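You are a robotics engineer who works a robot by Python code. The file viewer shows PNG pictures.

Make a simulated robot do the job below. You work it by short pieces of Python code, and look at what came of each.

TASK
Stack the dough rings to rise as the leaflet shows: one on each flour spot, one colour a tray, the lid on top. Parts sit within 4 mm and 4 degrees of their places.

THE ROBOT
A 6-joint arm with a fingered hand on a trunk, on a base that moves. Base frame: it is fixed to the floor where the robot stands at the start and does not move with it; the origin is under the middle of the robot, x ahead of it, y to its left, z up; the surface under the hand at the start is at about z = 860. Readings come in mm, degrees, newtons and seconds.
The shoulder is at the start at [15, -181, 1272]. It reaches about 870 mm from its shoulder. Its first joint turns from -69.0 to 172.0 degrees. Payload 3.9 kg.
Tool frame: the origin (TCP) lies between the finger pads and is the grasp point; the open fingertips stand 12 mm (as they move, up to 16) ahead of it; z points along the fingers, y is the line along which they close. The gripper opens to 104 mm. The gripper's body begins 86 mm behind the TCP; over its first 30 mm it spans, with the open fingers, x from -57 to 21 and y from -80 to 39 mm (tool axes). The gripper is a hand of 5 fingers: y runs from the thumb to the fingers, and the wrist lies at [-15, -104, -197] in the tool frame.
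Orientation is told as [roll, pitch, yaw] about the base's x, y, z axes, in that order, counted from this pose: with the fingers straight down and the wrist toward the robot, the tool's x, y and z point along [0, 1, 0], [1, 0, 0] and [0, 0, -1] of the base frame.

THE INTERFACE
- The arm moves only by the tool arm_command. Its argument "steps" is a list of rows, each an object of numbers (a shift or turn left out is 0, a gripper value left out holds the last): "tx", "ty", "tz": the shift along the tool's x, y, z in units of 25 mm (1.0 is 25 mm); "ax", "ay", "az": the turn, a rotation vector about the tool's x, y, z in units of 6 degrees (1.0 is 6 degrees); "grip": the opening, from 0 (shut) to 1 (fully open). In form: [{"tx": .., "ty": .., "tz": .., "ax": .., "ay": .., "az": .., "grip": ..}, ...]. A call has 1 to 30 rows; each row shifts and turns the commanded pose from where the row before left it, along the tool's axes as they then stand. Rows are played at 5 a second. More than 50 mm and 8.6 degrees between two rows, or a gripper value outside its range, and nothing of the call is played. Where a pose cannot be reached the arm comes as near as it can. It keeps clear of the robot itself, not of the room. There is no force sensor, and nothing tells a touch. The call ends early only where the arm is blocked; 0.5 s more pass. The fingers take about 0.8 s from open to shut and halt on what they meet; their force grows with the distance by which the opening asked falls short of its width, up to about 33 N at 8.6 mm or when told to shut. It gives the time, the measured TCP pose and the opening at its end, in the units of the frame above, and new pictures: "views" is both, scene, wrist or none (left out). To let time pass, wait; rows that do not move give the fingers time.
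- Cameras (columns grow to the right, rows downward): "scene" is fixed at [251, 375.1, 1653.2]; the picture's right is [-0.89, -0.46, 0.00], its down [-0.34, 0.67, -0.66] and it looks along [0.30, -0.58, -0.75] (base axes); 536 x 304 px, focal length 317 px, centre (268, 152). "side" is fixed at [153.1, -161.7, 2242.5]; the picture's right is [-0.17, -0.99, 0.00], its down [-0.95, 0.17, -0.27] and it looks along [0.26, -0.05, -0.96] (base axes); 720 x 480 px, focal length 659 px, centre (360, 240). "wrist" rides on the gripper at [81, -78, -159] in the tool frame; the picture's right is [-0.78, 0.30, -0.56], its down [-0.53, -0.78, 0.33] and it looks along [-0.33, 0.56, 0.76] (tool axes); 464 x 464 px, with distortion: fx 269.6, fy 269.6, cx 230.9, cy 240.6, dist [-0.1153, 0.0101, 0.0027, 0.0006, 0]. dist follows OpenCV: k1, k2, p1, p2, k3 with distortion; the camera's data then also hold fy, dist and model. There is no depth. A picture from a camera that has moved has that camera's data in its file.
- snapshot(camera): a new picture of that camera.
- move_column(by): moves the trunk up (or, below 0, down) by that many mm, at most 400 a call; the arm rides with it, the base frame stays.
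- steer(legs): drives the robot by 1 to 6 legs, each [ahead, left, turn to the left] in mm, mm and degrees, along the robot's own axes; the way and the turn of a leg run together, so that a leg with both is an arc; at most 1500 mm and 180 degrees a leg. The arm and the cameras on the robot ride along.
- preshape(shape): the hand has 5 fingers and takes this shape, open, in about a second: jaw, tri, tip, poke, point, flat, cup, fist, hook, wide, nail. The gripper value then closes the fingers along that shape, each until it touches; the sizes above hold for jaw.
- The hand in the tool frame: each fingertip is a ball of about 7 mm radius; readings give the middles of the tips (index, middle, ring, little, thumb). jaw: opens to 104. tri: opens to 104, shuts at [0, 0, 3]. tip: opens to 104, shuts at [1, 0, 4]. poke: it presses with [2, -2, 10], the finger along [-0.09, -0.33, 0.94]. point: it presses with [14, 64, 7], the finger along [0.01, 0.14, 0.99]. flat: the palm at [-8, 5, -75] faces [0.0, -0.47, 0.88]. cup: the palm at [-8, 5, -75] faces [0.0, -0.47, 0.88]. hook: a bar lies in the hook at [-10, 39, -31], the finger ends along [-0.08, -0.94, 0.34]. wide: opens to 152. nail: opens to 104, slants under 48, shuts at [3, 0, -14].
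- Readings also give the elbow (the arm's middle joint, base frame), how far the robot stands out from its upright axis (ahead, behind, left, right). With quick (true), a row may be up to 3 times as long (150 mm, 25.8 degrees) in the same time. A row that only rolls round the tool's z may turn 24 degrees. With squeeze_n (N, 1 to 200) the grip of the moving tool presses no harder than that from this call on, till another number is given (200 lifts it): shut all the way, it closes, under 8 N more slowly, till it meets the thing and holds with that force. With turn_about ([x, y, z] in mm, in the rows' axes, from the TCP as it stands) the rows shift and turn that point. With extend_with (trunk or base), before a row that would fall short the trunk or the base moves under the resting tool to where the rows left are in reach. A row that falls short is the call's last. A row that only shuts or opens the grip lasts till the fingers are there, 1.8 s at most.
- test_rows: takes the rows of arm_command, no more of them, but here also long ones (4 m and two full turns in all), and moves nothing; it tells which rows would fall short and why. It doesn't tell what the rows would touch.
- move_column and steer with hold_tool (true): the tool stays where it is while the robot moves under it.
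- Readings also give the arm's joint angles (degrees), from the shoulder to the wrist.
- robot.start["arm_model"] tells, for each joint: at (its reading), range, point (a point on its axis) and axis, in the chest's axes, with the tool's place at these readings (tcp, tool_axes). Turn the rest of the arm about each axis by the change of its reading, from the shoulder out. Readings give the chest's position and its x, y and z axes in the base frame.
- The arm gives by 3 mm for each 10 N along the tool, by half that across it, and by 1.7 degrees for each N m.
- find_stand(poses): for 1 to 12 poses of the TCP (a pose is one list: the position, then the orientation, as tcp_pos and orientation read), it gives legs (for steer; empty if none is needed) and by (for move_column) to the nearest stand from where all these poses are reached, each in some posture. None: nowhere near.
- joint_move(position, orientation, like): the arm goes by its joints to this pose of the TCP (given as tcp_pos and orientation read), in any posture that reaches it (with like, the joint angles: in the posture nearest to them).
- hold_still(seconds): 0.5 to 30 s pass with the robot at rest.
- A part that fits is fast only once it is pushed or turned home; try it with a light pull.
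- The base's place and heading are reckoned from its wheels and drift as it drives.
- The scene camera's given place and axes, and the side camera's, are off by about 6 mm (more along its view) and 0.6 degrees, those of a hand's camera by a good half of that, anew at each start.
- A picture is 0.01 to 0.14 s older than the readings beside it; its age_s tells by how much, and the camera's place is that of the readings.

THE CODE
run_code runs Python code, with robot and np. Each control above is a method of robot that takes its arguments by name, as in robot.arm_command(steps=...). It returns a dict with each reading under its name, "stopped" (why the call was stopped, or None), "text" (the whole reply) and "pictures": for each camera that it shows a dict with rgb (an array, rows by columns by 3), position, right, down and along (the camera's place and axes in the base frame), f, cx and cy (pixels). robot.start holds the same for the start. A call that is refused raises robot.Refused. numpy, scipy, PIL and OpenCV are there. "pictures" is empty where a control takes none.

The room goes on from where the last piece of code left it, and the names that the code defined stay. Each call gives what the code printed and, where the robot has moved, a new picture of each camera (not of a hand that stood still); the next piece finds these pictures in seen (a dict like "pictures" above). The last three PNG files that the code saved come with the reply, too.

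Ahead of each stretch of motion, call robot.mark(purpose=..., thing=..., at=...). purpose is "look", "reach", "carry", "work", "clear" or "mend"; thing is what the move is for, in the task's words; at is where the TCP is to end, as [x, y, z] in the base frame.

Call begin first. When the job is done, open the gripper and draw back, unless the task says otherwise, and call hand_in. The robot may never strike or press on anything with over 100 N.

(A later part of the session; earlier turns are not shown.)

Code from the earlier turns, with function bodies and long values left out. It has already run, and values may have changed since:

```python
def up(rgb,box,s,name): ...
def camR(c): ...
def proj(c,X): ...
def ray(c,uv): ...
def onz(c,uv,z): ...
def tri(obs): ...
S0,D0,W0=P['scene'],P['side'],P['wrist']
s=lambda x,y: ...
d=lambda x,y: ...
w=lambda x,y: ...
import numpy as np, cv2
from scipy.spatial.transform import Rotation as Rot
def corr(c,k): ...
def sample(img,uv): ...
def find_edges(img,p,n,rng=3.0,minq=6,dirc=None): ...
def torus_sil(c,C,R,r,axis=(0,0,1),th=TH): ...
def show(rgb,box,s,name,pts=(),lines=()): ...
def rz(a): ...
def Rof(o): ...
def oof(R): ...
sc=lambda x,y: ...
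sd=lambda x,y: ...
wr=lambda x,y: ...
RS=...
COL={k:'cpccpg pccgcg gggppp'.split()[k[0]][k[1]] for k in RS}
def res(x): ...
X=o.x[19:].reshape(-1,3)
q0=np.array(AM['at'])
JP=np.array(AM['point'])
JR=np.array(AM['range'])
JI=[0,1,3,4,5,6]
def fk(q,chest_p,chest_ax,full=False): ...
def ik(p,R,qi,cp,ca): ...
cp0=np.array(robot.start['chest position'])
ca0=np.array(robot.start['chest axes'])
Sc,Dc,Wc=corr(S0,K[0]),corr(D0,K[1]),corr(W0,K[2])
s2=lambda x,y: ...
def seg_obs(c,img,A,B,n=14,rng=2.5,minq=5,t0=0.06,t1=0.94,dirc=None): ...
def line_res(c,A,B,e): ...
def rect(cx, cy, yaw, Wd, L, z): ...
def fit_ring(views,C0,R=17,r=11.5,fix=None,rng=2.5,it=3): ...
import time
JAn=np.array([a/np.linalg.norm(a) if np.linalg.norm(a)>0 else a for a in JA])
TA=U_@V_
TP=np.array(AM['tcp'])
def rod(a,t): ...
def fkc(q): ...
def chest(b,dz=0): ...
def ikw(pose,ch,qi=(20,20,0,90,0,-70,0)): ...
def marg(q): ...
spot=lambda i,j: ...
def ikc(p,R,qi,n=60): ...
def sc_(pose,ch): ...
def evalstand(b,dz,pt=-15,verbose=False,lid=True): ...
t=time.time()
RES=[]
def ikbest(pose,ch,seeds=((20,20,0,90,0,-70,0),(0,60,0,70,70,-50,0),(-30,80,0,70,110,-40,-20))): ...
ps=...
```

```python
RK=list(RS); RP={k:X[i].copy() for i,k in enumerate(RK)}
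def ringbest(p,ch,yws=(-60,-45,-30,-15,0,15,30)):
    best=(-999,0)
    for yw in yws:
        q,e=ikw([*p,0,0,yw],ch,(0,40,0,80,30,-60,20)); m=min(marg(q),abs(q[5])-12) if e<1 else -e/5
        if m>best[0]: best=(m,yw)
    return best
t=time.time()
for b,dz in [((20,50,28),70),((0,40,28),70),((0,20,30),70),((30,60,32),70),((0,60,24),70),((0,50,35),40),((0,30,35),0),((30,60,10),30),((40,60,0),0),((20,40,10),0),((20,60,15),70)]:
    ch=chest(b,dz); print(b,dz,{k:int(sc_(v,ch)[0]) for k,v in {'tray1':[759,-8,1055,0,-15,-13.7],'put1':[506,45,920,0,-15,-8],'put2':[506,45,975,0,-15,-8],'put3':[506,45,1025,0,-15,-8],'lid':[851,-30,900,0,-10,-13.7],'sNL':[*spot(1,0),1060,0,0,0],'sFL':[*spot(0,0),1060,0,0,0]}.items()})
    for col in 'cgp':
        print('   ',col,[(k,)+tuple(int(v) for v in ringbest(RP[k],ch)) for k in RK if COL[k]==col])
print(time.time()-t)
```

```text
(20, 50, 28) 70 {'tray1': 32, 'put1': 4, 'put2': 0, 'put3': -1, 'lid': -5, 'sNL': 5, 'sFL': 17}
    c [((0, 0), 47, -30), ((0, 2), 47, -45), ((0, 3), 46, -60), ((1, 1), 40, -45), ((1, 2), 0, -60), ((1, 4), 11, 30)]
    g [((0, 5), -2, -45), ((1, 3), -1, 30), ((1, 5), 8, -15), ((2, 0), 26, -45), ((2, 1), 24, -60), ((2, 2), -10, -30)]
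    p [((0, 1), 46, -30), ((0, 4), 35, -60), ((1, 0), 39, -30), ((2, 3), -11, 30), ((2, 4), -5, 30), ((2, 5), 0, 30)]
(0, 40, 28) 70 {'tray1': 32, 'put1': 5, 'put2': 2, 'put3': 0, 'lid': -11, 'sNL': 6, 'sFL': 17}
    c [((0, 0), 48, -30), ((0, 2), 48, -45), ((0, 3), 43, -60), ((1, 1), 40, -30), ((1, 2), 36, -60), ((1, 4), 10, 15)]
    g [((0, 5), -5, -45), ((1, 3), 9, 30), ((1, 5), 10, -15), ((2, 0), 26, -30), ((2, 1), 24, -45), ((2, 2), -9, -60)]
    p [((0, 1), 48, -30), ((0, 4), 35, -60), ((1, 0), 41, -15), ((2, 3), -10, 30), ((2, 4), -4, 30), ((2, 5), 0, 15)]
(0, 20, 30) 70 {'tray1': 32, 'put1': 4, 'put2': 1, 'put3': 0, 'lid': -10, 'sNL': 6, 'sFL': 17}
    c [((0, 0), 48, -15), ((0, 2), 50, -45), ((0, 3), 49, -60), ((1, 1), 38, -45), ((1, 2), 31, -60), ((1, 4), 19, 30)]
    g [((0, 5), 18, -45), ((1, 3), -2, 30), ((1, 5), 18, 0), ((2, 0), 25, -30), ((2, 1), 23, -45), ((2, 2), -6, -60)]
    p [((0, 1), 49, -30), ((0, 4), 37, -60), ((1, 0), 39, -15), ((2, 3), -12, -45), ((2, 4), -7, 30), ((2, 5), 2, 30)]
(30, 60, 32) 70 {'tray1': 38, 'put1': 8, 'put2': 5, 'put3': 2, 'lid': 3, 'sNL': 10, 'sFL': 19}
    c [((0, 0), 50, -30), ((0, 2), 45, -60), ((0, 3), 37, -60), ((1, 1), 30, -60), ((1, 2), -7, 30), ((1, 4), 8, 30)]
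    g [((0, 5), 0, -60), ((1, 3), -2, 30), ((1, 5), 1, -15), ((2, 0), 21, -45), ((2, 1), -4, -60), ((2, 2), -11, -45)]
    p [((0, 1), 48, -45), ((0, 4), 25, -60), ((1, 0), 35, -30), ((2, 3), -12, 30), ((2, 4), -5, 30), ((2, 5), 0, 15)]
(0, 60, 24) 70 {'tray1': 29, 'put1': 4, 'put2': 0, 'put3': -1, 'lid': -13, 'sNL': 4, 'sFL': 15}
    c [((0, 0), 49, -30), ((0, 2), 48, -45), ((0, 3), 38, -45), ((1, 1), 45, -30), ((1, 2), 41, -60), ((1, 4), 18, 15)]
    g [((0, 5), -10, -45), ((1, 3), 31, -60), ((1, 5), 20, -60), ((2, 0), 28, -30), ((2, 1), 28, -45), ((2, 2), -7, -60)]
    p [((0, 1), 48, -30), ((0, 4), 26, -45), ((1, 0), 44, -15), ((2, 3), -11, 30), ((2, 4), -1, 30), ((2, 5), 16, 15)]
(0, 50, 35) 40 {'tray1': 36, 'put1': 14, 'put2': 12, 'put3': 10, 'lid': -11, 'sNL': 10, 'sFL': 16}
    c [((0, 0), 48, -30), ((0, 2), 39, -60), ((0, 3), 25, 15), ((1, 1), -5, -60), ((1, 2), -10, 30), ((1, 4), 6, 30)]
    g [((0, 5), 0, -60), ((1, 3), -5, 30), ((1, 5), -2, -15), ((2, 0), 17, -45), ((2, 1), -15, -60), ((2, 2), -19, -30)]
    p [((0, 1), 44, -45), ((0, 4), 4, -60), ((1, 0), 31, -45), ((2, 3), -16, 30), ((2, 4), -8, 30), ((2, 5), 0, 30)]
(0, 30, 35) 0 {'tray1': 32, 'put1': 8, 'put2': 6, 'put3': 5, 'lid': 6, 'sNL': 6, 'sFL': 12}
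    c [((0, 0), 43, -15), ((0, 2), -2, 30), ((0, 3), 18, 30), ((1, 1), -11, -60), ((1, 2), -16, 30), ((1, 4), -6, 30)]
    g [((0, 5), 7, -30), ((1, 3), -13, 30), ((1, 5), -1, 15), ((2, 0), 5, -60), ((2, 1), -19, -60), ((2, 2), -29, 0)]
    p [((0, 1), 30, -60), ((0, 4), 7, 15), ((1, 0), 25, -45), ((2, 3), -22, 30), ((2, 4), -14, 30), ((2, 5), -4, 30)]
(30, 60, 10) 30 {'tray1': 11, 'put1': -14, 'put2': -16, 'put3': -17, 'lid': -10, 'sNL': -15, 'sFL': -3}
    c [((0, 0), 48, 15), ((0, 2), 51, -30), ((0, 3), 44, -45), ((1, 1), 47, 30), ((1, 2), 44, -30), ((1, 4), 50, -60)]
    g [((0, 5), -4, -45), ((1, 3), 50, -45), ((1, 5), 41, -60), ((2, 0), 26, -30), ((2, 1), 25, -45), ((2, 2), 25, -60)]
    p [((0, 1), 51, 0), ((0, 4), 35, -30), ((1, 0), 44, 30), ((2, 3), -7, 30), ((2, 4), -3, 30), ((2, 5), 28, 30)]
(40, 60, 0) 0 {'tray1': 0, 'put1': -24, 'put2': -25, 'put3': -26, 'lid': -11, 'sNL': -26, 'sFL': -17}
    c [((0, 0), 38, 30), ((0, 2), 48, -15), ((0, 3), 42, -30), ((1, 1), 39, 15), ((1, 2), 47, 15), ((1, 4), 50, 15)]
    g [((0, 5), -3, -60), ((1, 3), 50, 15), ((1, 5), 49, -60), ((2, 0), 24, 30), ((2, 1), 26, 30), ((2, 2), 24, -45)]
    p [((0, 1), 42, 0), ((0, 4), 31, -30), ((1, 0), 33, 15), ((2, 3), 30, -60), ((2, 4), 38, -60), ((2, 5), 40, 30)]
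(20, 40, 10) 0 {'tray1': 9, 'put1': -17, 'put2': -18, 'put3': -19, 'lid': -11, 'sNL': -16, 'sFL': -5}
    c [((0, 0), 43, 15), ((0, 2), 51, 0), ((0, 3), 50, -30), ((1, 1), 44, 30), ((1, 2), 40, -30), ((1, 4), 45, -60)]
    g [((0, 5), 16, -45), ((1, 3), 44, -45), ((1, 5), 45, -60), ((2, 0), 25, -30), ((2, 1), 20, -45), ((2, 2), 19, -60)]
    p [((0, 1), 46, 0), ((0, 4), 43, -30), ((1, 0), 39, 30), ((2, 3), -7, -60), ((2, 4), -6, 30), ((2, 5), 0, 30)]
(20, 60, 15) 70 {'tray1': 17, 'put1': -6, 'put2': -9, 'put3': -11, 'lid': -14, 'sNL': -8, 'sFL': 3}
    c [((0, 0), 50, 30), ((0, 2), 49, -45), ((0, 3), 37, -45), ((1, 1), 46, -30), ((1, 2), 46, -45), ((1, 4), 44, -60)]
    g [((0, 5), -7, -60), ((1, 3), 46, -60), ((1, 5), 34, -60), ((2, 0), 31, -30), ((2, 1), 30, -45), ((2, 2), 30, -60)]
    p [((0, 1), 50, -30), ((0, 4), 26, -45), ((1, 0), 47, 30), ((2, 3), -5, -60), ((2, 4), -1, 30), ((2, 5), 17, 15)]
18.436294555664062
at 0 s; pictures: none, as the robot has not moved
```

```python
def rows_to(p0,R0_,p1,R1,n=1):
    rows=[];p=p0.copy();R=R0_.copy(); rv=Rot.from_matrix(R0_.T@R1).as_rotvec()/n
    for i in range(n):
        dp=R.T@((p1-p0)/n); a=np.degrees(rv)/6
        rows.append(dict(tx=dp[0]/25,ty=dp[1]/25,tz=dp[2]/25,ax=a[0],ay=a[1],az=a[2])); R=R@Rot.from_rotvec(rv).as_matrix()
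    return [{k:float(v) for k,v in r.items()} for r in rows]
def asif(pose,b,dz):
    Rb=rz(b[2]); p=Rb.T@(np.array(pose[:3])-[b[0],b[1],dz])+[-3.6,4.2,0]
    return p,Rb.T@Rof(pose[3:])
pS=np.array(robot.start['tcp_pos']); RSt=Rof(robot.start['orientation'])
b=(20,50,30)
for k,v in {'tray1':[759,-8,1055,0,-15,-13.7],'put1':[506,45,920,0,-15,-8],'put3':[506,45,1025,0,-15,-8],'lid':[851,-30,900,0,-10,-13.7],'r23':[415,-435,885,0,0,-45],'r22':[423,-358,885,0,0,-45],'r05':[583,-633,885,0,0,-45],'r12':[535,-382,885,0,0,-45],'sNL':[*spot(1,0),1060,0,0,0]}.items():
    p,R=asif(v,b,70); print(k,sc_(v,chest(b,70)),robot.test_rows(steps=rows_to(pS,RSt,p,R,4))['text'])
```

```text
tray1 (np.float64(35.653340444887775), array([ 34.19,  12.65,   0.  ,  81.46, -21.37, -73.93,  38.91])) every row is in reach
fingertips at the last pose, as now bent (base frame): [[652.0, -449.0, 999.0], [641.0, -462.0, 998.0], [628.0, -473.0, 1002.0], [613.0, -479.0, 1020.0], [565.0, -375.0, 969.0]]
put1 (np.float64(6.213204389586615), array([ -7.87, -16.79,   0.  , 110.72, -46.65, -57.34,  38.21])) would fall short: row 3, 4 (row 3: the arm would meet the robot's body; short by 22.0 mm and 4.0 degrees; another posture of the arm reaches the last pose; with extend_with the robot looks for a place from which the rows are in reach)
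fingertips at the last pose, as now bent (base frame): [[462.0, -271.0, 864.0], [453.0, -286.0, 863.0], [441.0, -298.0, 867.0], [427.0, -306.0, 885.0], [369.0, -206.0, 835.0]]
put3 (np.float64(-0.30995698431195406), array([  1.  , -23.  ,   0.  , 124.37, -45.96, -72.53,  20.54])) would fall short: row 3, 4 (row 3: the arm would meet the robot's body; short by 8.0 mm and 2.0 degrees; another posture of the arm reaches the last pose; with extend_with the robot looks for a place from which the rows are in reach)
fingertips at the last pose, as now bent (base frame): [[462.0, -271.0, 969.0], [453.0, -286.0, 968.0], [441.0, -298.0, 972.0], [427.0, -306.0, 990.0], [369.0, -206.0, 940.0]]
lid (np.float64(-4.202565294182963), array([ 60.9 ,  14.68,   0.  ,   2.  , -34.73, -26.  ,  58.86])) would fall short: row 4 (row 4: the arm is stretched; short by 11.0 mm and 1.0 degrees; the last pose is in reach with the trunk moved by -100.0 mm; with extend_with the robot looks for a place from which the rows are in reach)
fingertips at the last pose, as now bent (base frame): [[720.0, -514.0, 838.0], [709.0, -527.0, 838.0], [697.0, -539.0, 842.0], [683.0, -546.0, 860.0], [633.0, -439.0, 819.0]]
r23 (np.float64(-14.792979533761663), array([-66.  ,  68.03,   0.  ,  98.29,  -5.35, -51.3 , 140.32])) would fall short: row 1, 2, 3, 4 (row 1: the arm can't take that pose from this posture; short by 97.0 mm and 15.0 degrees; no clear posture reaches the last pose from here; it does with the base -141.0 mm ahead and 141.0 to the left; it does with the tool turned by [-26.0, 15.0, 0.0] degrees about the base axes; with extend_with the robot looks for a place from which the rows are in reach)
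fingertips at the last pose, as now bent (base frame): [[115.0, -666.0, 815.0], [99.0, -671.0, 814.0], [83.0, -676.0, 818.0], [68.0, -678.0, 837.0], [79.0, -554.0, 816.0]]
r22 (np.float64(-26.511035224279368), array([-66.  ,  82.19,   0.  , 118.99,   0.17, -56.31, 151.6 ])) would fall short: row 1, 2, 3, 4 (row 1: the arm can't take that pose from this posture; short by 79.0 mm and 14.0 degrees; no clear posture reaches the last pose from here; it does with the base -71.0 mm ahead and -71.0 to the left; it does with the tool turned by [-29.0, -8.0, 0.0] degrees about the base axes; with extend_with the robot looks for a place from which the rows are in reach)
fingertips at the last pose, as now bent (base frame): [[161.0, -603.0, 815.0], [145.0, -609.0, 814.0], [128.0, -613.0, 818.0], [113.0, -615.0, 837.0], [125.0, -492.0, 816.0]]
r05 (np.float64(-0.9471574194943999), array([  3.47,  63.22,   0.  ,  23.88,  62.  , -31.29,  22.01])) would fall short: row 1, 2, 3, 4 (row 1: the arm can't take that pose from this posture; short by 129.0 mm and 15.0 degrees; another posture of the arm reaches the last pose; with extend_with the robot looks for a place from which the rows are in reach)
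fingertips at the last pose, as now bent (base frame): [[162.0, -921.0, 815.0], [146.0, -927.0, 814.0], [129.0, -931.0, 818.0], [114.0, -933.0, 837.0], [126.0, -810.0, 816.0]]
r12 (np.float64(-13.752354256925297), array([-51.59,  75.34,   0.  , 101.98,  20.66, -51.54, 120.  ])) would fall short: row 1, 2, 3, 4 (row 1: the arm can't take that pose from this posture; short by 70.0 mm and 12.0 degrees; the last pose is in reach with the trunk moved by 50.0 mm; with extend_with the robot looks for a place from which the rows are in reach)
fingertips at the last pose, as now bent (base frame): [[246.0, -680.0, 814.0], [230.0, -685.0, 813.0], [213.0, -690.0, 817.0], [198.0, -692.0, 836.0], [210.0, -569.0, 815.0]]
sNL (np.float64(7.860359440892797), array([ 26.67, -15.14,   0.  , 106.51, -32.76, -96.71,  18.12])) would fall short: row 4 (row 4: the arm would meet the robot's body; short by 20.0 mm and 3.0 degrees; no clear posture reaches the last pose from here; it does with the base 71.0 mm ahead and 71.0 to the left; it does with the tool turned by [8.0, 13.0, 0.0] degrees about the base axes; with extend_with the robot looks for a place from which the rows are in reach)
fingertips at the last pose, as now bent (base frame): [[560.0, -230.0, 988.0], [552.0, -245.0, 987.0], [543.0, -260.0, 991.0], [534.0, -271.0, 1010.0], [455.0, -176.0, 990.0]]
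at 0 s; pictures: scene, wrist, side
```

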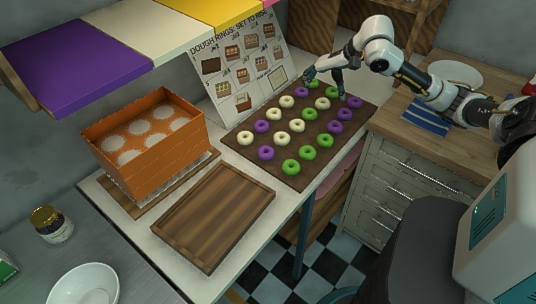

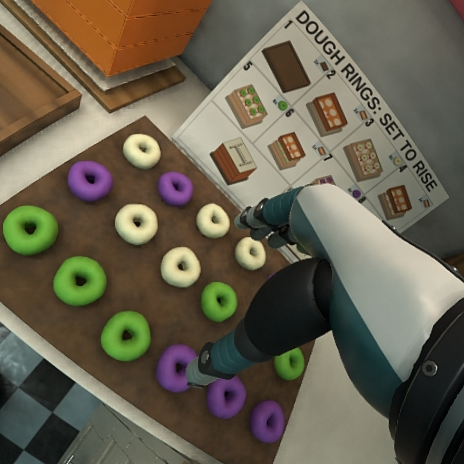

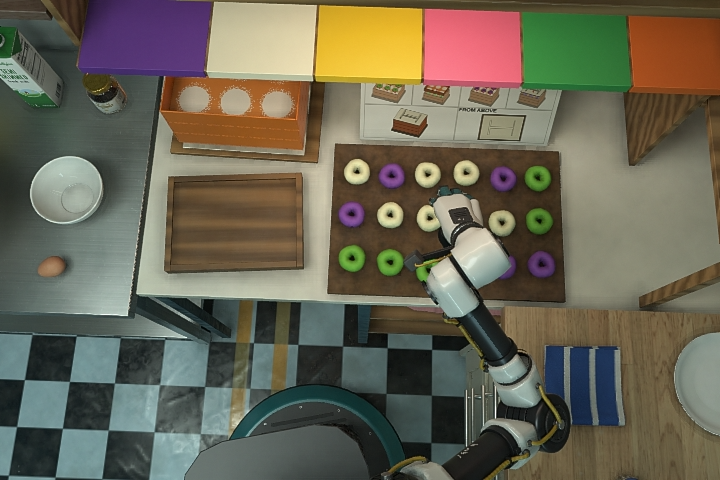

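```python
def poseq(q):
    p,R,_,_=fkc(np.array(q,float)); return ca0.T@p+cp0,ca0.T@R
def rows_path(ps,Rs):
    rows=[]
    for i in range(1,len(ps)): rows+=rows_to(ps[i-1],Rs[i-1],ps[i],Rs[i],1)
    return rows
import re
t=time.time()
for q1,q4 in [(-45,110),(-30,110),(-15,110),(0,110),(15,110),(30,100),(45,80)]:
    qa=np.array([q1,30,0,q4,-20,-75,30.]); 
    qs=[q0+(qa-q0)*f for f in np.linspace(0,1,7)[1:]]+[np.array([q1,a,0,q4,-20,-75,30.]) for a in np.arange(26,-23,-2.)][:24]
    PP=[poseq(q) for q in qs]
    r=robot.test_rows(steps=rows_path([pS]+[p for p,R in PP],[RSt]+[R for p,R in PP]))
    m=re.search(r'\(row (\d+): ([^;]*)',r['text'])
    print(q1,q4,(qs[int(m.group(1))-1],m.group(2)) if m else r['text'][:30])
print(time.time()-t, r.keys())
```

```text
-45 110 (array([-45.,  -2.,   0., 110., -20., -75.,  30.]), "the arm would meet the robot's body")
-30 110 (array([-30.,  -2.,   0., 110., -20., -75.,  30.]), "the arm would meet the robot's body")
-15 110 (array([-15.,   0.,   0., 110., -20., -75.,  30.]), "the arm would meet the robot's body")
0 110 (array([  0.,   0.,   0., 110., -20., -75.,  30.]), "the arm would meet the robot's body")
15 110 (array([ 15., -10.,   0., 110., -20., -75.,  30.]), "the arm would meet the robot's body")
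30 100 (array([ 30., -14.,   0., 100., -20., -75.,  30.]), "the arm would meet the robot's body")
45 80 (array([ 45., -18.,   0.,  80., -20., -75.,  30.]), "the arm would meet the robot's body")
2.0645573139190674 dict_keys(['stopped', 'text', 'would fall short', 'fingertips at the last pose, as now bent (base frame)', 'pictures'])
at 0 s; pictures: scene, wrist, side
```

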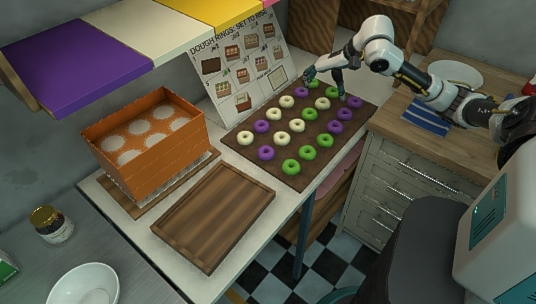

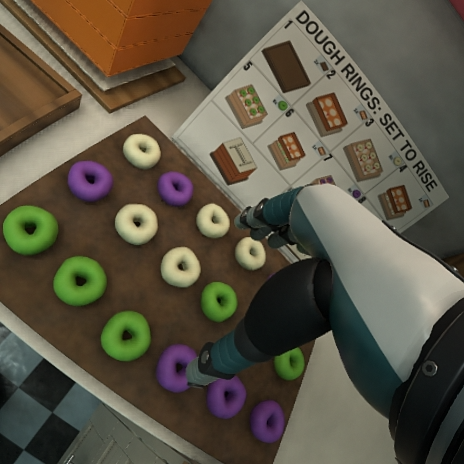

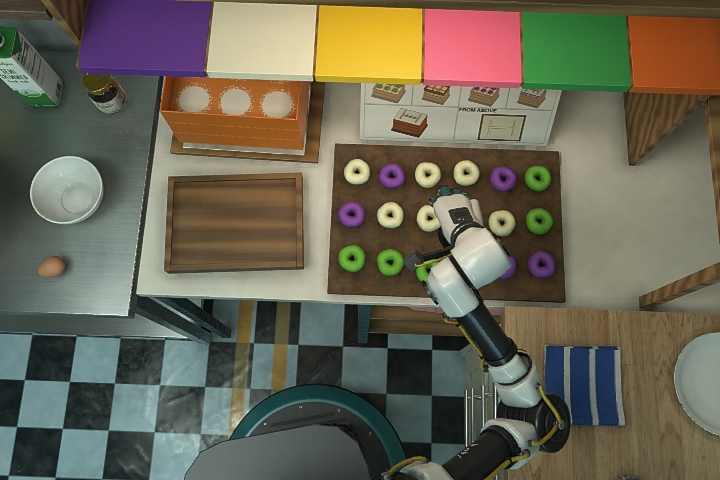

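```python
def rodb(a,t):
    Kx=np.array([[0,-a[2],a[1]],[a[2],0,-a[0]],[-a[1],a[0],0]]); return np.eye(3)+np.sin(t)[:,None,None]*Kx+(1-np.cos(t))[:,None,None]*(Kx@Kx)
def fkb(Q):
    n=len(Q); R=np.tile(np.eye(3),(n,1,1)); t=np.zeros((n,3)); ps=[];ax=[]
    for j in JI:
        ps.append(R@JP[j]+t); ax.append(R@JAn[j])
        Rj=rodb(JAn[j],np.radians(Q[:,j]-q0[j])); t=t+np.einsum('nij,nj->ni',R,JP[j]-Rj@JP[j]); R=R@Rj
    return R@TP+t,R@TA,np.stack(ps,1),np.stack(ax,1)
def ikb(Pp,RR,seed=(15,30,0,90,5,-70,10),n=30):
    Q=np.tile(np.array(seed,float),(len(Pp),1))
    for it in range(n):
        p,R,ps,ax=fkb(Q); w_=Rot.from_matrix(RR@R.transpose(0,2,1)).as_rotvec()
        e=np.c_[Pp-p,w_*300]
        J=np.concatenate([np.cross(ax,p[:,None]-ps),ax*300],2)
        dq=np.degrees(np.linalg.solve(J@J.transpose(0,2,1)+np.eye(6)*200,(J@e[:,:,None]))[:,:,0])
        m=np.abs(dq).max(1); dq*=np.minimum(1,15/np.maximum(m,1e-9))[:,None]
        Q[:,JI]+=dq; Q[:,3]=np.maximum(Q[:,3],3)
    return Q,np.linalg.norm(e,axis=1)
def margb(Q,e):
    M=np.minimum(Q-JR[:,0],JR[:,1]-Q); M[:,2]=99
    M[:,3]=np.minimum((Q[:,3]-15)/2,JR[3,1]-Q[:,3]); M[:,1]=np.minimum(M[:,1],Q[:,1]-np.interp(Q[:,0],[0,15,30,45],[1,-8,-12,-16]))
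    m=np.minimum(M.min(1),-Q[:,5]-15)
    return np.where(e<1,m,-20-e/10)
YR=np.array([-75,-60,-45,-30,-15,0,15,30,45,60]); 
items={'tray1':[[759,-8,1055,0,-15,-13.7]],'tray3':[[759,-8,940,0,-15,-13.7]],'put1':[[506,45,920,0,-15,-8]],'put2':[[506,45,975,0,-15,-8]],'put3':[[506,45,1025,0,-15,-8]],'lid':[[851,-30,900,0,-8,-13.7]],'lidput':[[599,31,1070,0,-8,-8]]}
for k in RK: items[k]=[[*RP[k],0,0,y] for y in YR]
for i in (0,1):
    for j in (0,1,2): items['s%d%d'%(i,j)]=[[*spot(i,j),1000,0,0,y] for y in YR]
IP=np.array([p for v in items.values() for p in v],float); IR=np.array([Rof(p[3:]) for p in IP]); IK_=[k for k,v in items.items() for p in v]
idx={k:[i for i,kk in enumerate(IK_) if kk==k] for k in items}
def stand(b,dz):
    cp,Cx=chest(b,dz); Q,e=ikb((IP[:,:3]-cp)@Cx,Cx.T@IR); m=margb(Q,e)
    return {k:m[idx[k]] for k in items}
t=time.time(); ST={}
for bx in (-40,0,40,80,120):
  for by in (0,60,120,180,240):
    for h in (0,10,20,30,40,50):
      for dz in (0,70):
        if bx*.98-by*.2>108: continue
        ST[(bx,by,h,dz)]=stand((bx,by,h),dz)
print(time.time()-t)
def summ(k,thr=4):
    o=ST[k] if k in ST else stand(k[:3],k[3])
    print(k,{a:int(o[a][0]) for a in list(items)[:7]},'spots',[int(o[a].max()) for a in list(items)[-6:]],'no:',[(COL[r],r) for r in RK if o[r].max()<thr])
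good=[k for k,o in ST.items() if min(o[a][0] for a in ('tray1','tray3','put1','put2','put3'))>1]
good.sort(key=lambda k:-sum(ST[k][r].max()>4 for r in RK))
for k in good[:12]: summ(k)
print()
gb=[k for k,o in ST.items() if min(o[r].max() for r in RK)>3]
gb.sort(key=lambda k:-sum(min(ST[k][a].max(),8) for a in list(items)[-6:]))
for k in gb[:8]: summ(k)
```

```text
31.40364909172058
(-40, 180, 20, 0) {'tray1': 23, 'tray3': 18, 'put1': 3, 'put2': 7, 'put3': 12, 'lid': -27, 'lidput': 15} spots [26, 26, 31, 16, 23, 35] no: [('c', (0, 2)), ('c', (0, 3)), ('p', (0, 4)), ('g', (0, 5)), ('g', (1, 5)), ('p', (2, 4))]
(-40, 120, 30, 0) {'tray1': 28, 'tray3': 24, 'put1': 3, 'put2': 7, 'put3': 12, 'lid': -24, 'lidput': 11} spots [25, 29, 42, 18, 32, 18] no: [('p', (0, 4)), ('g', (0, 5)), ('g', (2, 1)), ('g', (2, 2)), ('p', (2, 3)), ('p', (2, 4)), ('p', (2, 5))]
(-40, 120, 30, 70) {'tray1': 26, 'tray3': 18, 'put1': 3, 'put2': 3, 'put3': 5, 'lid': -27, 'lidput': 21} spots [33, 38, 41, 28, 37, 29] no: [('c', (0, 3)), ('p', (0, 4)), ('g', (0, 5)), ('g', (1, 5)), ('g', (2, 2)), ('p', (2, 4)), ('p', (2, 5))]
(-40, 180, 20, 70) {'tray1': 21, 'tray3': 11, 'put1': 2, 'put2': 3, 'put3': 6, 'lid': -29, 'lidput': 24} spots [28, 33, 36, 24, 31, 40] no: [('c', (0, 2)), ('c', (0, 3)), ('p', (0, 4)), ('g', (0, 5)), ('c', (1, 4)), ('g', (1, 5)), ('p', (2, 5))]
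(-40, 240, 20, 0) {'tray1': 24, 'tray3': 18, 'put1': 19, 'put2': 17, 'put3': 13, 'lid': -27, 'lidput': 17} spots [27, 29, 36, 20, 33, 40] no: [('p', (0, 1)), ('c', (0, 2)), ('c', (0, 3)), ('p', (0, 4)), ('g', (0, 5)), ('c', (1, 4)), ('g', (1, 5)), ('p', (2, 5))]
(0, 180, 30, 70) {'tray1': 34, 'tray3': 27, 'put1': 13, 'put2': 16, 'put3': 9, 'lid': -23, 'lidput': 21} spots [35, 42, 37, 30, 21, 19] no: [('c', (0, 3)), ('p', (0, 4)), ('g', (0, 5)), ('g', (1, 5)), ('g', (2, 1)), ('g', (2, 2)), ('p', (2, 3)), ('p', (2, 4))]
(0, 240, 20, 70) {'tray1': 29, 'tray3': 21, 'put1': 14, 'put2': 17, 'put3': 12, 'lid': -26, 'lidput': 25} spots [33, 38, 41, 29, 37, 36] no: [('c', (0, 2)), ('c', (0, 3)), ('p', (0, 4)), ('g', (0, 5)), ('c', (1, 4)), ('g', (1, 5)), ('p', (2, 3)), ('p', (2, 5))]
(40, 240, 20, 70) {'tray1': 35, 'tray3': 28, 'put1': 12, 'put2': 13, 'put3': 6, 'lid': -22, 'lidput': 19} spots [30, 40, 40, 28, 28, 19] no: [('c', (0, 2)), ('c', (0, 3)), ('p', (0, 4)), ('g', (0, 5)), ('c', (1, 4)), ('g', (1, 5)), ('p', (2, 3)), ('p', (2, 5))]
(-40, 60, 40, 70) {'tray1': 30, 'tray3': 22, 'put1': 5, 'put2': 5, 'put3': 6, 'lid': -25, 'lidput': 17} spots [36, 42, 37, 32, 30, 21] no: [('p', (0, 4)), ('g', (0, 5)), ('c', (1, 2)), ('g', (1, 3)), ('c', (1, 4)), ('g', (2, 1)), ('g', (2, 2)), ('p', (2, 3)), ('p', (2, 4)), ('p', (2, 5))]
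(-40, 180, 30, 0) {'tray1': 30, 'tray3': 25, 'put1': 20, 'put2': 13, 'put3': 8, 'lid': -24, 'lidput': 14} spots [27, 36, 39, 27, 33, 20] no: [('c', (0, 3)), ('p', (0, 4)), ('g', (0, 5)), ('g', (1, 5)), ('g', (2, 0)), ('g', (2, 1)), ('g', (2, 2)), ('p', (2, 3)), ('p', (2, 4)), ('p', (2, 5))]
(-40, 180, 30, 70) {'tray1': 27, 'tray3': 19, 'put1': 17, 'put2': 20, 'put3': 15, 'lid': -27, 'lidput': 25} spots [36, 40, 41, 34, 37, 25] no: [('c', (0, 2)), ('c', (0, 3)), ('p', (0, 4)), ('g', (0, 5)), ('c', (1, 4)), ('g', (1, 5)), ('g', (2, 1)), ('p', (2, 3)), ('p', (2, 4)), ('p', (2, 5))]
(-40, 240, 10, 0) {'tray1': 16, 'tray3': 9, 'put1': 5, 'put2': 8, 'put3': 11, 'lid': -30, 'lidput': 20} spots [25, 28, 30, 17, 19, 27] no: [('c', (0, 0)), ('p', (0, 1)), ('c', (0, 2)), ('c', (0, 3)), ('p', (0, 4)), ('g', (0, 5)), ('g', (1, 3)), ('c', (1, 4)), ('g', (1, 5)), ('p', (2, 5))]

(0, 0, 10, 0) {'tray1': 0, 'tray3': 2, 'put1': -44, 'put2': -48, 'put3': -50, 'lid': -53, 'lidput': -17} spots [0, 7, 15, -9, -1, 6] no: []
(80, 60, 10, 70) {'tray1': 0, 'tray3': 0, 'put1': -47, 'put2': -58, 'put3': -69, 'lid': -29, 'lidput': -26} spots [-1, 9, 18, -15, -2, 12] no: []
(40, 0, 10, 70) {'tray1': -1, 'tray3': 1, 'put1': -46, 'put2': -54, 'put3': -63, 'lid': -50, 'lidput': -26} spots [-2, 4, 14, -15, -7, 6] no: []
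(80, 60, 0, 0) {'tray1': -9, 'tray3': -8, 'put1': -75, 'put2': -100, 'put3': -21, 'lid': -22, 'lidput': -38} spots [-10, -1, 6, -26, -14, -2] no: []
(40, 0, 0, 0) {'tray1': -11, 'tray3': -8, 'put1': -68, 'put2': -84, 'put3': -22, 'lid': -51, 'lidput': -36} spots [-12, -5, 4, -25, -17, -5] no: []
(120, 60, 0, 70) {'tray1': -15, 'tray3': -12, 'put1': -68, 'put2': -92, 'put3': -21, 'lid': -28, 'lidput': -52} spots [-16, -6, 7, -33, -20, -1] no: []
(80, 0, 0, 70) {'tray1': -14, 'tray3': -10, 'put1': -62, 'put2': -84, 'put3': -21, 'lid': -49, 'lidput': -47} spots [-15, -9, 0, -32, -24, -11] no: []
(80, 0, 0, 0) {'tray1': -15, 'tray3': -13, 'put1': -97, 'put2': -22, 'put3': -27, 'lid': -38, 'lidput': -47} spots [-16, -9, 1, -33, -25, -10] no: []
at 0 s; pictures: none, as the robot has not moved
```

```python
YR=np.array([-60,-45,-30,-15,0,15,30,45,60,75,90]); YS=np.array([-53,-8,37,60,82])
for k in RK: items[k]=[[*RP[k],0,0,y] for y in YR]
for i in (0,1):
    for j in (0,1,2): items['s%d%d'%(i,j)]=[[*spot(i,j),1000,0,0,y] for y in YS]
IP=np.array([p for v in items.values() for p in v],float); IR=np.array([Rof(p[3:]) for p in IP]); IK_=[k for k,v in items.items() for p in v]
idx={k:[i for i,kk in enumerate(IK_) if kk==k] for k in items}
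ST={}
for bx in (-50,-25,0,25):
  for by in (90,115,140,165):
    for h in (22,26,30,34):
      for dz in (0,40): ST[(bx,by,h,dz)]=stand((bx,by,h),dz)
cre=[r for r in RK if COL[r]=='c']
L=sorted(ST,key=lambda k:-min(ST[k][a].max() for a in ['tray1','tray3','put1','put2']+cre))
def det(k,cols):
    o=ST[k] if k in ST else stand(k[:3],k[3])
    print(k,{a:int(o[a][0]) for a in list(items)[:7]})
    for a in list(items)[-6:]: print('   ',a,o[a].astype(int))
    for r in RK:
        if COL[r] in cols: print('   ',COL[r],r,np.maximum(o[r],-9).astype(int))
for k in L[:6]: print(k,int(min(ST[k][a].max() for a in ['tray1','tray3','put1','put2']+cre)))
det(L[0],'cgp')
SB={}
for bx in (-30,0,30,60):
  for by in (-30,0,30,60):
    for h in (4,8,12,16):
      for dz in (0,40): SB[(bx,by,h,dz)]=stand((bx,by,h),dz)
oth=[r for r in RK if COL[r]!='c']+list(items)[-6:]
L2=sorted(SB,key=lambda k:-min(SB[k][a].max() for a in oth)); ST.update(SB)
for k in L2[:6]: print(k,int(min(ST[k][a].max() for a in oth)))
det(L2[0],'cgp')
```

```text
(-50, 115, 30, 0) 4
(0, 165, 26, 0) 3
(-50, 115, 34, 0) 2
(25, 165, 26, 0) 1
(-25, 140, 26, 0) 0
(-50, 90, 30, 0) 0
(-50, 115, 30, 0) {'tray1': 26, 'tray3': 21, 'put1': 4, 'put2': 8, 'put3': 12, 'lid': -25, 'lidput': 12}
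    s00 [14 23 26 23 17]
    s01 [10 21 29 25 15]
    s02 [ 7 23 40 32 17]
    s10 [ 4 14 18 18 13]
    s11 [ 0 11 28 31 22]
    s12 [ -3  19 -22 -20  39]
    c (0, 0) [21 25 27 28 27 25 19  6 -9 -9 -9]
    p (0, 1) [22 25 27 27 25 21 13 -9 -9 -9 -9]
    c (0, 2) [17 21 22 20 16 -9 -9 -9 -9 -9 -9]
    c (0, 3) [-9  5  2 -9 -9 -9 -9 -9 -9 -9 -9]
    p (0, 4) [-9 -9 -9 -9 -9 -9 -9 -9 -9 -9 -9]
    g (0, 5) [-9 -9 -9 -9 -9 -9 -9 -9 -9 -9 -9]
    p (1, 0) [22 34 42 -9 -9 -9 -9 14 29 23 17]
    c (1, 1) [39 -9 -9 -9 -9 -9 -9  4 21 14 -9]
    c (1, 2) [-9 -9 -9 -9 -9 -9 -9 15 -9 -9 -9]
    g (1, 3) [-9 -9 -9 -9 -9 -9  7 -9 -9 -9 -9]
    c (1, 4) [-9 -9 -9 -9  7 -9 -9 -9 -9 -9 -9]
    g (1, 5) [11  8 -9 -9 -9 -9 -9 -9 -9 -9 -9]
    g (2, 0) [-9 -9 -9 -9 -9 -9 -9 -9 -9 -9 -9]
    g (2, 1) [-9 -9 -9 -9 -9 -9 -9 -9 -9 -9 -9]
    g (2, 2) [-9 -9 -9 -9 -9 -9 -9 -9 -9 -9 -9]
    p (2, 3) [-9 -9 -9 -9 -9 -9 -9 -9 -9  8 -9]
    p (2, 4) [-9 -9 -9 -9 -9 -9 -9 -9 -9 -9 -9]
    p (2, 5) [-9 -9 -9 -9 -9 -9 -9 -9 -9 -9 -9]
(0, 30, 16, 0) 6
(-30, 0, 16, 0) 4
(0, 0, 16, 40) 2
(-30, -30, 16, 40) 2
(-30, -30, 16, 0) 1
(30, 30, 16, 40) 1
(0, 30, 16, 0) {'tray1': 9, 'tray3': 10, 'put1': -35, 'put2': -37, 'put3': -36, 'lid': -25, 'lidput': -7}
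    s00 [-5 -4  4  9 12]
    s01 [ 0  1 13 17 11]
    s02 [ 6 11 18 15  8]
    s10 [-15 -18  -8   0   6]
    s11 [-12 -12   2   7   2]
    s12 [-5  0 10  9  3]
    c (0, 0) [23 27 30 31 32 31 29 25 18 -9 -9]
    p (0, 1) [26 30 32 33 33 32 29 24 16 -9 -9]
    c (0, 2) [26 29 31 31 30 27 23 15 -9 -9 -9]
    c (0, 3) [22 25 26 26 23 18  3 -9 -9 -9 -9]
    p (0, 4) [20 22 22 21 16 -9 -9 -9 -9 -9 -9]
    g (0, 5) [ 7 10  7 -9 -9 -9 -9 -9 -9 -9 -9]
    p (1, 0) [17 21 24 27 32 38 41 41 36 26 15]
    c (1, 1) [18 25 33 37 37 39 38 39 35 29 15]
    c (1, 2) [23 34 39 32 -9 -9 13 34 30 25 13]
    g (1, 3) [35 39 -9 -9 -9 -9 13 28 22 15 -9]
    c (1, 4) [-9 -9 -9 -9 -9 -9 23 17 -9 -9 -9]
    g (1, 5) [-9 -9 -9 -9 13 15 -9 -9 -9 -9 -9]
    g (2, 0) [ 8  8 12 20 19 19 20 23 28 34 30]
    g (2, 1) [10 19 18 18 -9 -9 -9 -9 -9 28 42]
    g (2, 2) [18 -9 -9 -9 -9 -9 -9 -9 -9 -9 -9]
    p (2, 3) [-9 -9 -9 -9 -9 -9 -9 -9 -9 -9 20]
    p (2, 4) [-9 -9 -9 -9 -9 -9 -9 -9 -9 21 19]
    p (2, 5) [-9 -9 -9 -9 -9 -9 -9  9  5 -9 -9]
at 0 s; pictures: none, as the robot has not moved
```

```python
def circ(c,C,r,n=40):
    v=np.array(C)-c['position']; v/=np.linalg.norm(v); e1=np.cross(v,[0.3,0.2,1]); e1/=np.linalg.norm(e1); e2=np.cross(v,e1)
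    th=np.linspace(0,2*np.pi,n); return proj(c,np.array(C)+r*(np.cos(th)[:,None]*e1+np.sin(th)[:,None]*e2))
def tipsW(r): return np.array(r['tcp_pos'])+np.array(r['fingertips'])@Rof(r['orientation']).T
T=tipsW(robot.start)
show(W0['rgb'],(170,170,330,410),5,'a.png',lines=[(circ(Wc,t,7),'red') for t in T])
show(S0['rgb'],(285,40,375,115),12,'b.png',lines=[(circ(Sc,t,7),'red') for t in T])
for k in [(-10,220,20,0),(0,200,23,0),(0,180,25,0),(10,180,28,0)]: det(k,'cgp')
```

```text
(-10, 220, 20, 0) {'tray1': 29, 'tray3': 25, 'put1': 12, 'put2': 12, 'put3': 8, 'lid': -24, 'lidput': 13}
    s00 [13 21 23 19 11]
    s01 [11 21 27 21 10]
    s02 [10 27 37 25 10]
    s10 [ 6 13 16 16  9]
    s11 [ 1 12 26 32 18]
    s12 [  0  20 -22  38  28]
    c (0, 0) [17 21 22 22 20 15 -9 -9 -9 -9 -9]
    p (0, 1) [15 18 19 18 13 -9 -9 -9 -9 -9 -9]
    c (0, 2) [-9 -9 -9 -9 -9 -9 -9 -9 -9 -9 -9]
    c (0, 3) [-9 -9 -9 -9 -9 -9 -9 -9 -9 -9 -9]
    p (0, 4) [-9 -9 -9 -9 -9 -9 -9 -9 -9 -9 -9]
    g (0, 5) [-9 -9 -9 -9 -9 -9 -9 -9 -9 -9 -9]
    p (1, 0) [29 38 39 27  8 11 26 26 20  9 -9]
    c (1, 1) [34 36 -9 -9 -9 12 23 15 -9 -9 -9]
    c (1, 2) [30 -9 -9 -9 10 16 -9 -9 -9 -9 -9]
    g (1, 3) [22 17 10 16 -9 -9 -9 -9 -9 -9 -9]
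    c (1, 4) [-9 -9 -9 -9 -9 -9 -9 -9 -9 -9 -9]
    g (1, 5) [-9 -9 -9 -9 -9 -9 -9 -9 -9 -9 -9]
    g (2, 0) [-9 -9 -9 -9 -9 -9 -9 -9 -9 23 28]
    g (2, 1) [-9 -9 -9 -9 -9 -9 -9 -9 -9 22 19]
    g (2, 2) [-9 -9 -9 -9 -9 -9 -9 -9 14  8 -9]
    p (2, 3) [-9 -9 -9 -9 -9 -9  7 -9 -9 -9 -9]
    p (2, 4) [-9 -9 -9 -9 -9 -9 -9 -9 -9 -9 -9]
    p (2, 5) [ 5 -9 -9 -9 -9 -9 -9 -9 -9 -9 -9]
(0, 200, 23, 0) {'tray1': 33, 'tray3': 28, 'put1': 10, 'put2': 10, 'put3': 5, 'lid': -22, 'lidput': 10}
    s00 [10 19 22 19 11]
    s01 [ 7 18 30 25 13]
    s02 [ 6 28 42 33 15]
    s10 [ 4 11 16 18 12]
    s11 [-1 10 21 28 26]
    s12 [ -4 -22 -25 -22  42]
    c (0, 0) [23 26 28 28 26 23 15 -9 -9 -9 -9]
    p (0, 1) [22 24 25 25 22 15 -9 -9 -9 -9 -9]
    c (0, 2) [13 16 16 12 -9 -9 -9 -9 -9 -9 -9]
    c (0, 3) [-9 -9 -9 -9 -9 -9 -9 -9 -9 -9 -9]
    p (0, 4) [-9 -9 -9 -9 -9 -9 -9 -9 -9 -9 -9]
    g (0, 5) [-9 -9 -9 -9 -9 -9 -9 -9 -9 -9 -9]
    p (1, 0) [29 42 -9 -9 -9 -9 -9 26 26 20 11]
    c (1, 1) [-9 -9 -9 -9 -9 -9 -8 21 13 -9 -9]
    c (1, 2) [-9 -9 -9 -9 -9 -9 14 -9 -9 -9 -9]
    g (1, 3) [-9 -9 -9 -9 13 -9 -9 -9 -9 -9 -9]
    c (1, 4) [15  5 11 -9 -9 -9 -9 -9 -9 -9 -9]
    g (1, 5) [-9 -9 -9 -9 -9 -9 -9 -9 -9 -9 -9]
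    g (2, 0) [-9 -9 -9 -9 -9 -9 -9 -9 -9 -9 -9]
    g (2, 1) [-9 -9 -9 -9 -9 -9 -9 -9 -9 -9 13]
    g (2, 2) [-9 -9 -9 -9 -9 -9 -9 -9 -9  5 12]
    p (2, 3) [-9 -9 -9 -9 -9 -9 -9  4 -9 -9 -9]
    p (2, 4) [-9 -9 -9 -9 -9 -9 -9 -9 -9 -9 -9]
    p (2, 5) [-9 -9 -9 -9 -9 -9 -9 -9 -9 -9 -9]
(0, 180, 25, 0) {'tray1': 33, 'tray3': 29, 'put1': 7, 'put2': 9, 'put3': 6, 'lid': -21, 'lidput': 9}
    s00 [ 9 18 22 20 12]
    s01 [ 6 17 31 27 14]
    s02 [ 4 27 40 38 18]
    s10 [ 3 11 16 19 13]
    s11 [-2  9 19 26 29]
    s12 [ -6 -22 -27 -23  36]
    c (0, 0) [25 28 30 30 29 26 20  8 -9 -9 -9]
    p (0, 1) [25 27 28 26 24 20  9 -9 -9 -9 -9]
    c (0, 2) [18 21 21 19 12 -9 -9 -9 -9 -9 -9]
    c (0, 3) [-9 -9 -9 -9 -9 -9 -9 -9 -9 -9 -9]
    p (0, 4) [-9 -9 -9 -9 -9 -9 -9 -9 -9 -9 -9]
    g (0, 5) [-9 -9 -9 -9 -9 -9 -9 -9 -9 -9 -9]
    p (1, 0) [28 37 -9 -9 -9 -9 -9 -9 28 23 17]
    c (1, 1) [-9 -9 -9 -9 -9 -9 -9 12 18  9 -9]
    c (1, 2) [-9 -9 -9 -9 -9 -9  4  9 -9 -9 -9]
    g (1, 3) [-9 -9 -9 -9 -9  8 -9 -9 -9 -9 -9]
    c (1, 4) [-9 -9  4  6 -9 -9 -9 -9 -9 -9 -9]
    g (1, 5) [-9 -9 -9 -9 -9 -9 -9 -9 -9 -9 -9]
    g (2, 0) [-9 -9 -9 -9 -9 -9 -9 -9 -9 -9 -9]
    g (2, 1) [-9 -9 -9 -9 -9 -9 -9 -9 -9 -9 -9]
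    g (2, 2) [-9 -9 -9 -9 -9 -9 -9 -9 -9 -9  8]
    p (2, 3) [-9 -9 -9 -9 -9 -9 -9 -9 -9 -9 -9]
    p (2, 4) [-9 -9 -9 -9 -9 -9 -9 -9 -9 -9 -9]
    p (2, 5) [-9 -9 -9 -9 -9 -9 -9 -9 -9 -9 -9]
(10, 180, 28, 0) {'tray1': 35, 'tray3': 32, 'put1': 12, 'put2': 6, 'put3': 1, 'lid': 1, 'lidput': 9}
    s00 [ 6 16 24 23 14]
    s01 [ 2 17 35 36 21]
    s02 [  1 -20 -22  37  28]
    s10 [ 0  8 20 25 20]
    s11 [ -5   9 -23 -21  32]
    s12 [ -8 -25 -29 -27 -23]
    c (0, 0) [29 32 33 27 17 20 23 15 -9 -9 -9]
    p (0, 1) [29 31 -9 -9 -9 19 15 -9 -9 -9 -9]
    c (0, 2) [23 24 10  8 16 -9 -9 -9 -9 -9 -9]
    c (0, 3) [ 3  7 -9 -9 -9 -9 -9 -9 -9 -9 -9]
    p (0, 4) [-9 -9 -9 -9 -9 -9 -9 -9 -9 -9 -9]
    g (0, 5) [-9 -9 -9 -9 -9 -9 -9 -9 -9 -9 -9]
    p (1, 0) [-9 -9 -9 -9 -9 -9 -9 -9 -9 25 21]
    c (1, 1) [-9 -9 -9 -9 -9 -9 -9 -9 15 13 -9]
    c (1, 2) [-9 -9 -9 -9 -9 -9 -9 10 -9 -9 -9]
    g (1, 3) [-9 -9 -9 -9 -9  2 -9 -9 -9 -9 -9]
    c (1, 4) [-9 -9 -9  5 -9 -9 -9 -9 -9 -9 -9]
    g (1, 5) [-9 -9 -9 -9 -9 -9 -9 -9 -9 -9 -9]
    g (2, 0) [-9 -9 -9 -9 -9 -9 -9 -9 -9 -9 -9]
    g (2, 1) [-9 -9 -9 -9 -9 -9 -9 -9 -9 -9 -9]
    g (2, 2) [-9 -9 -9 -9 -9 -9 -9 -9 -9 -9 -9]
    p (2, 3) [-9 -9 -9 -9 -9 -9 -9 -9  0 -9 -9]
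    p (2, 4) [-9 -9 -9 -9 -9 -9 -9 -9 -9 -9 -9]
    p (2, 5) [-9 -9 -9 -9 -9 -9 -9 -9 -9 -9 -9]
at 0 s; pictures: a.png, b.png
```

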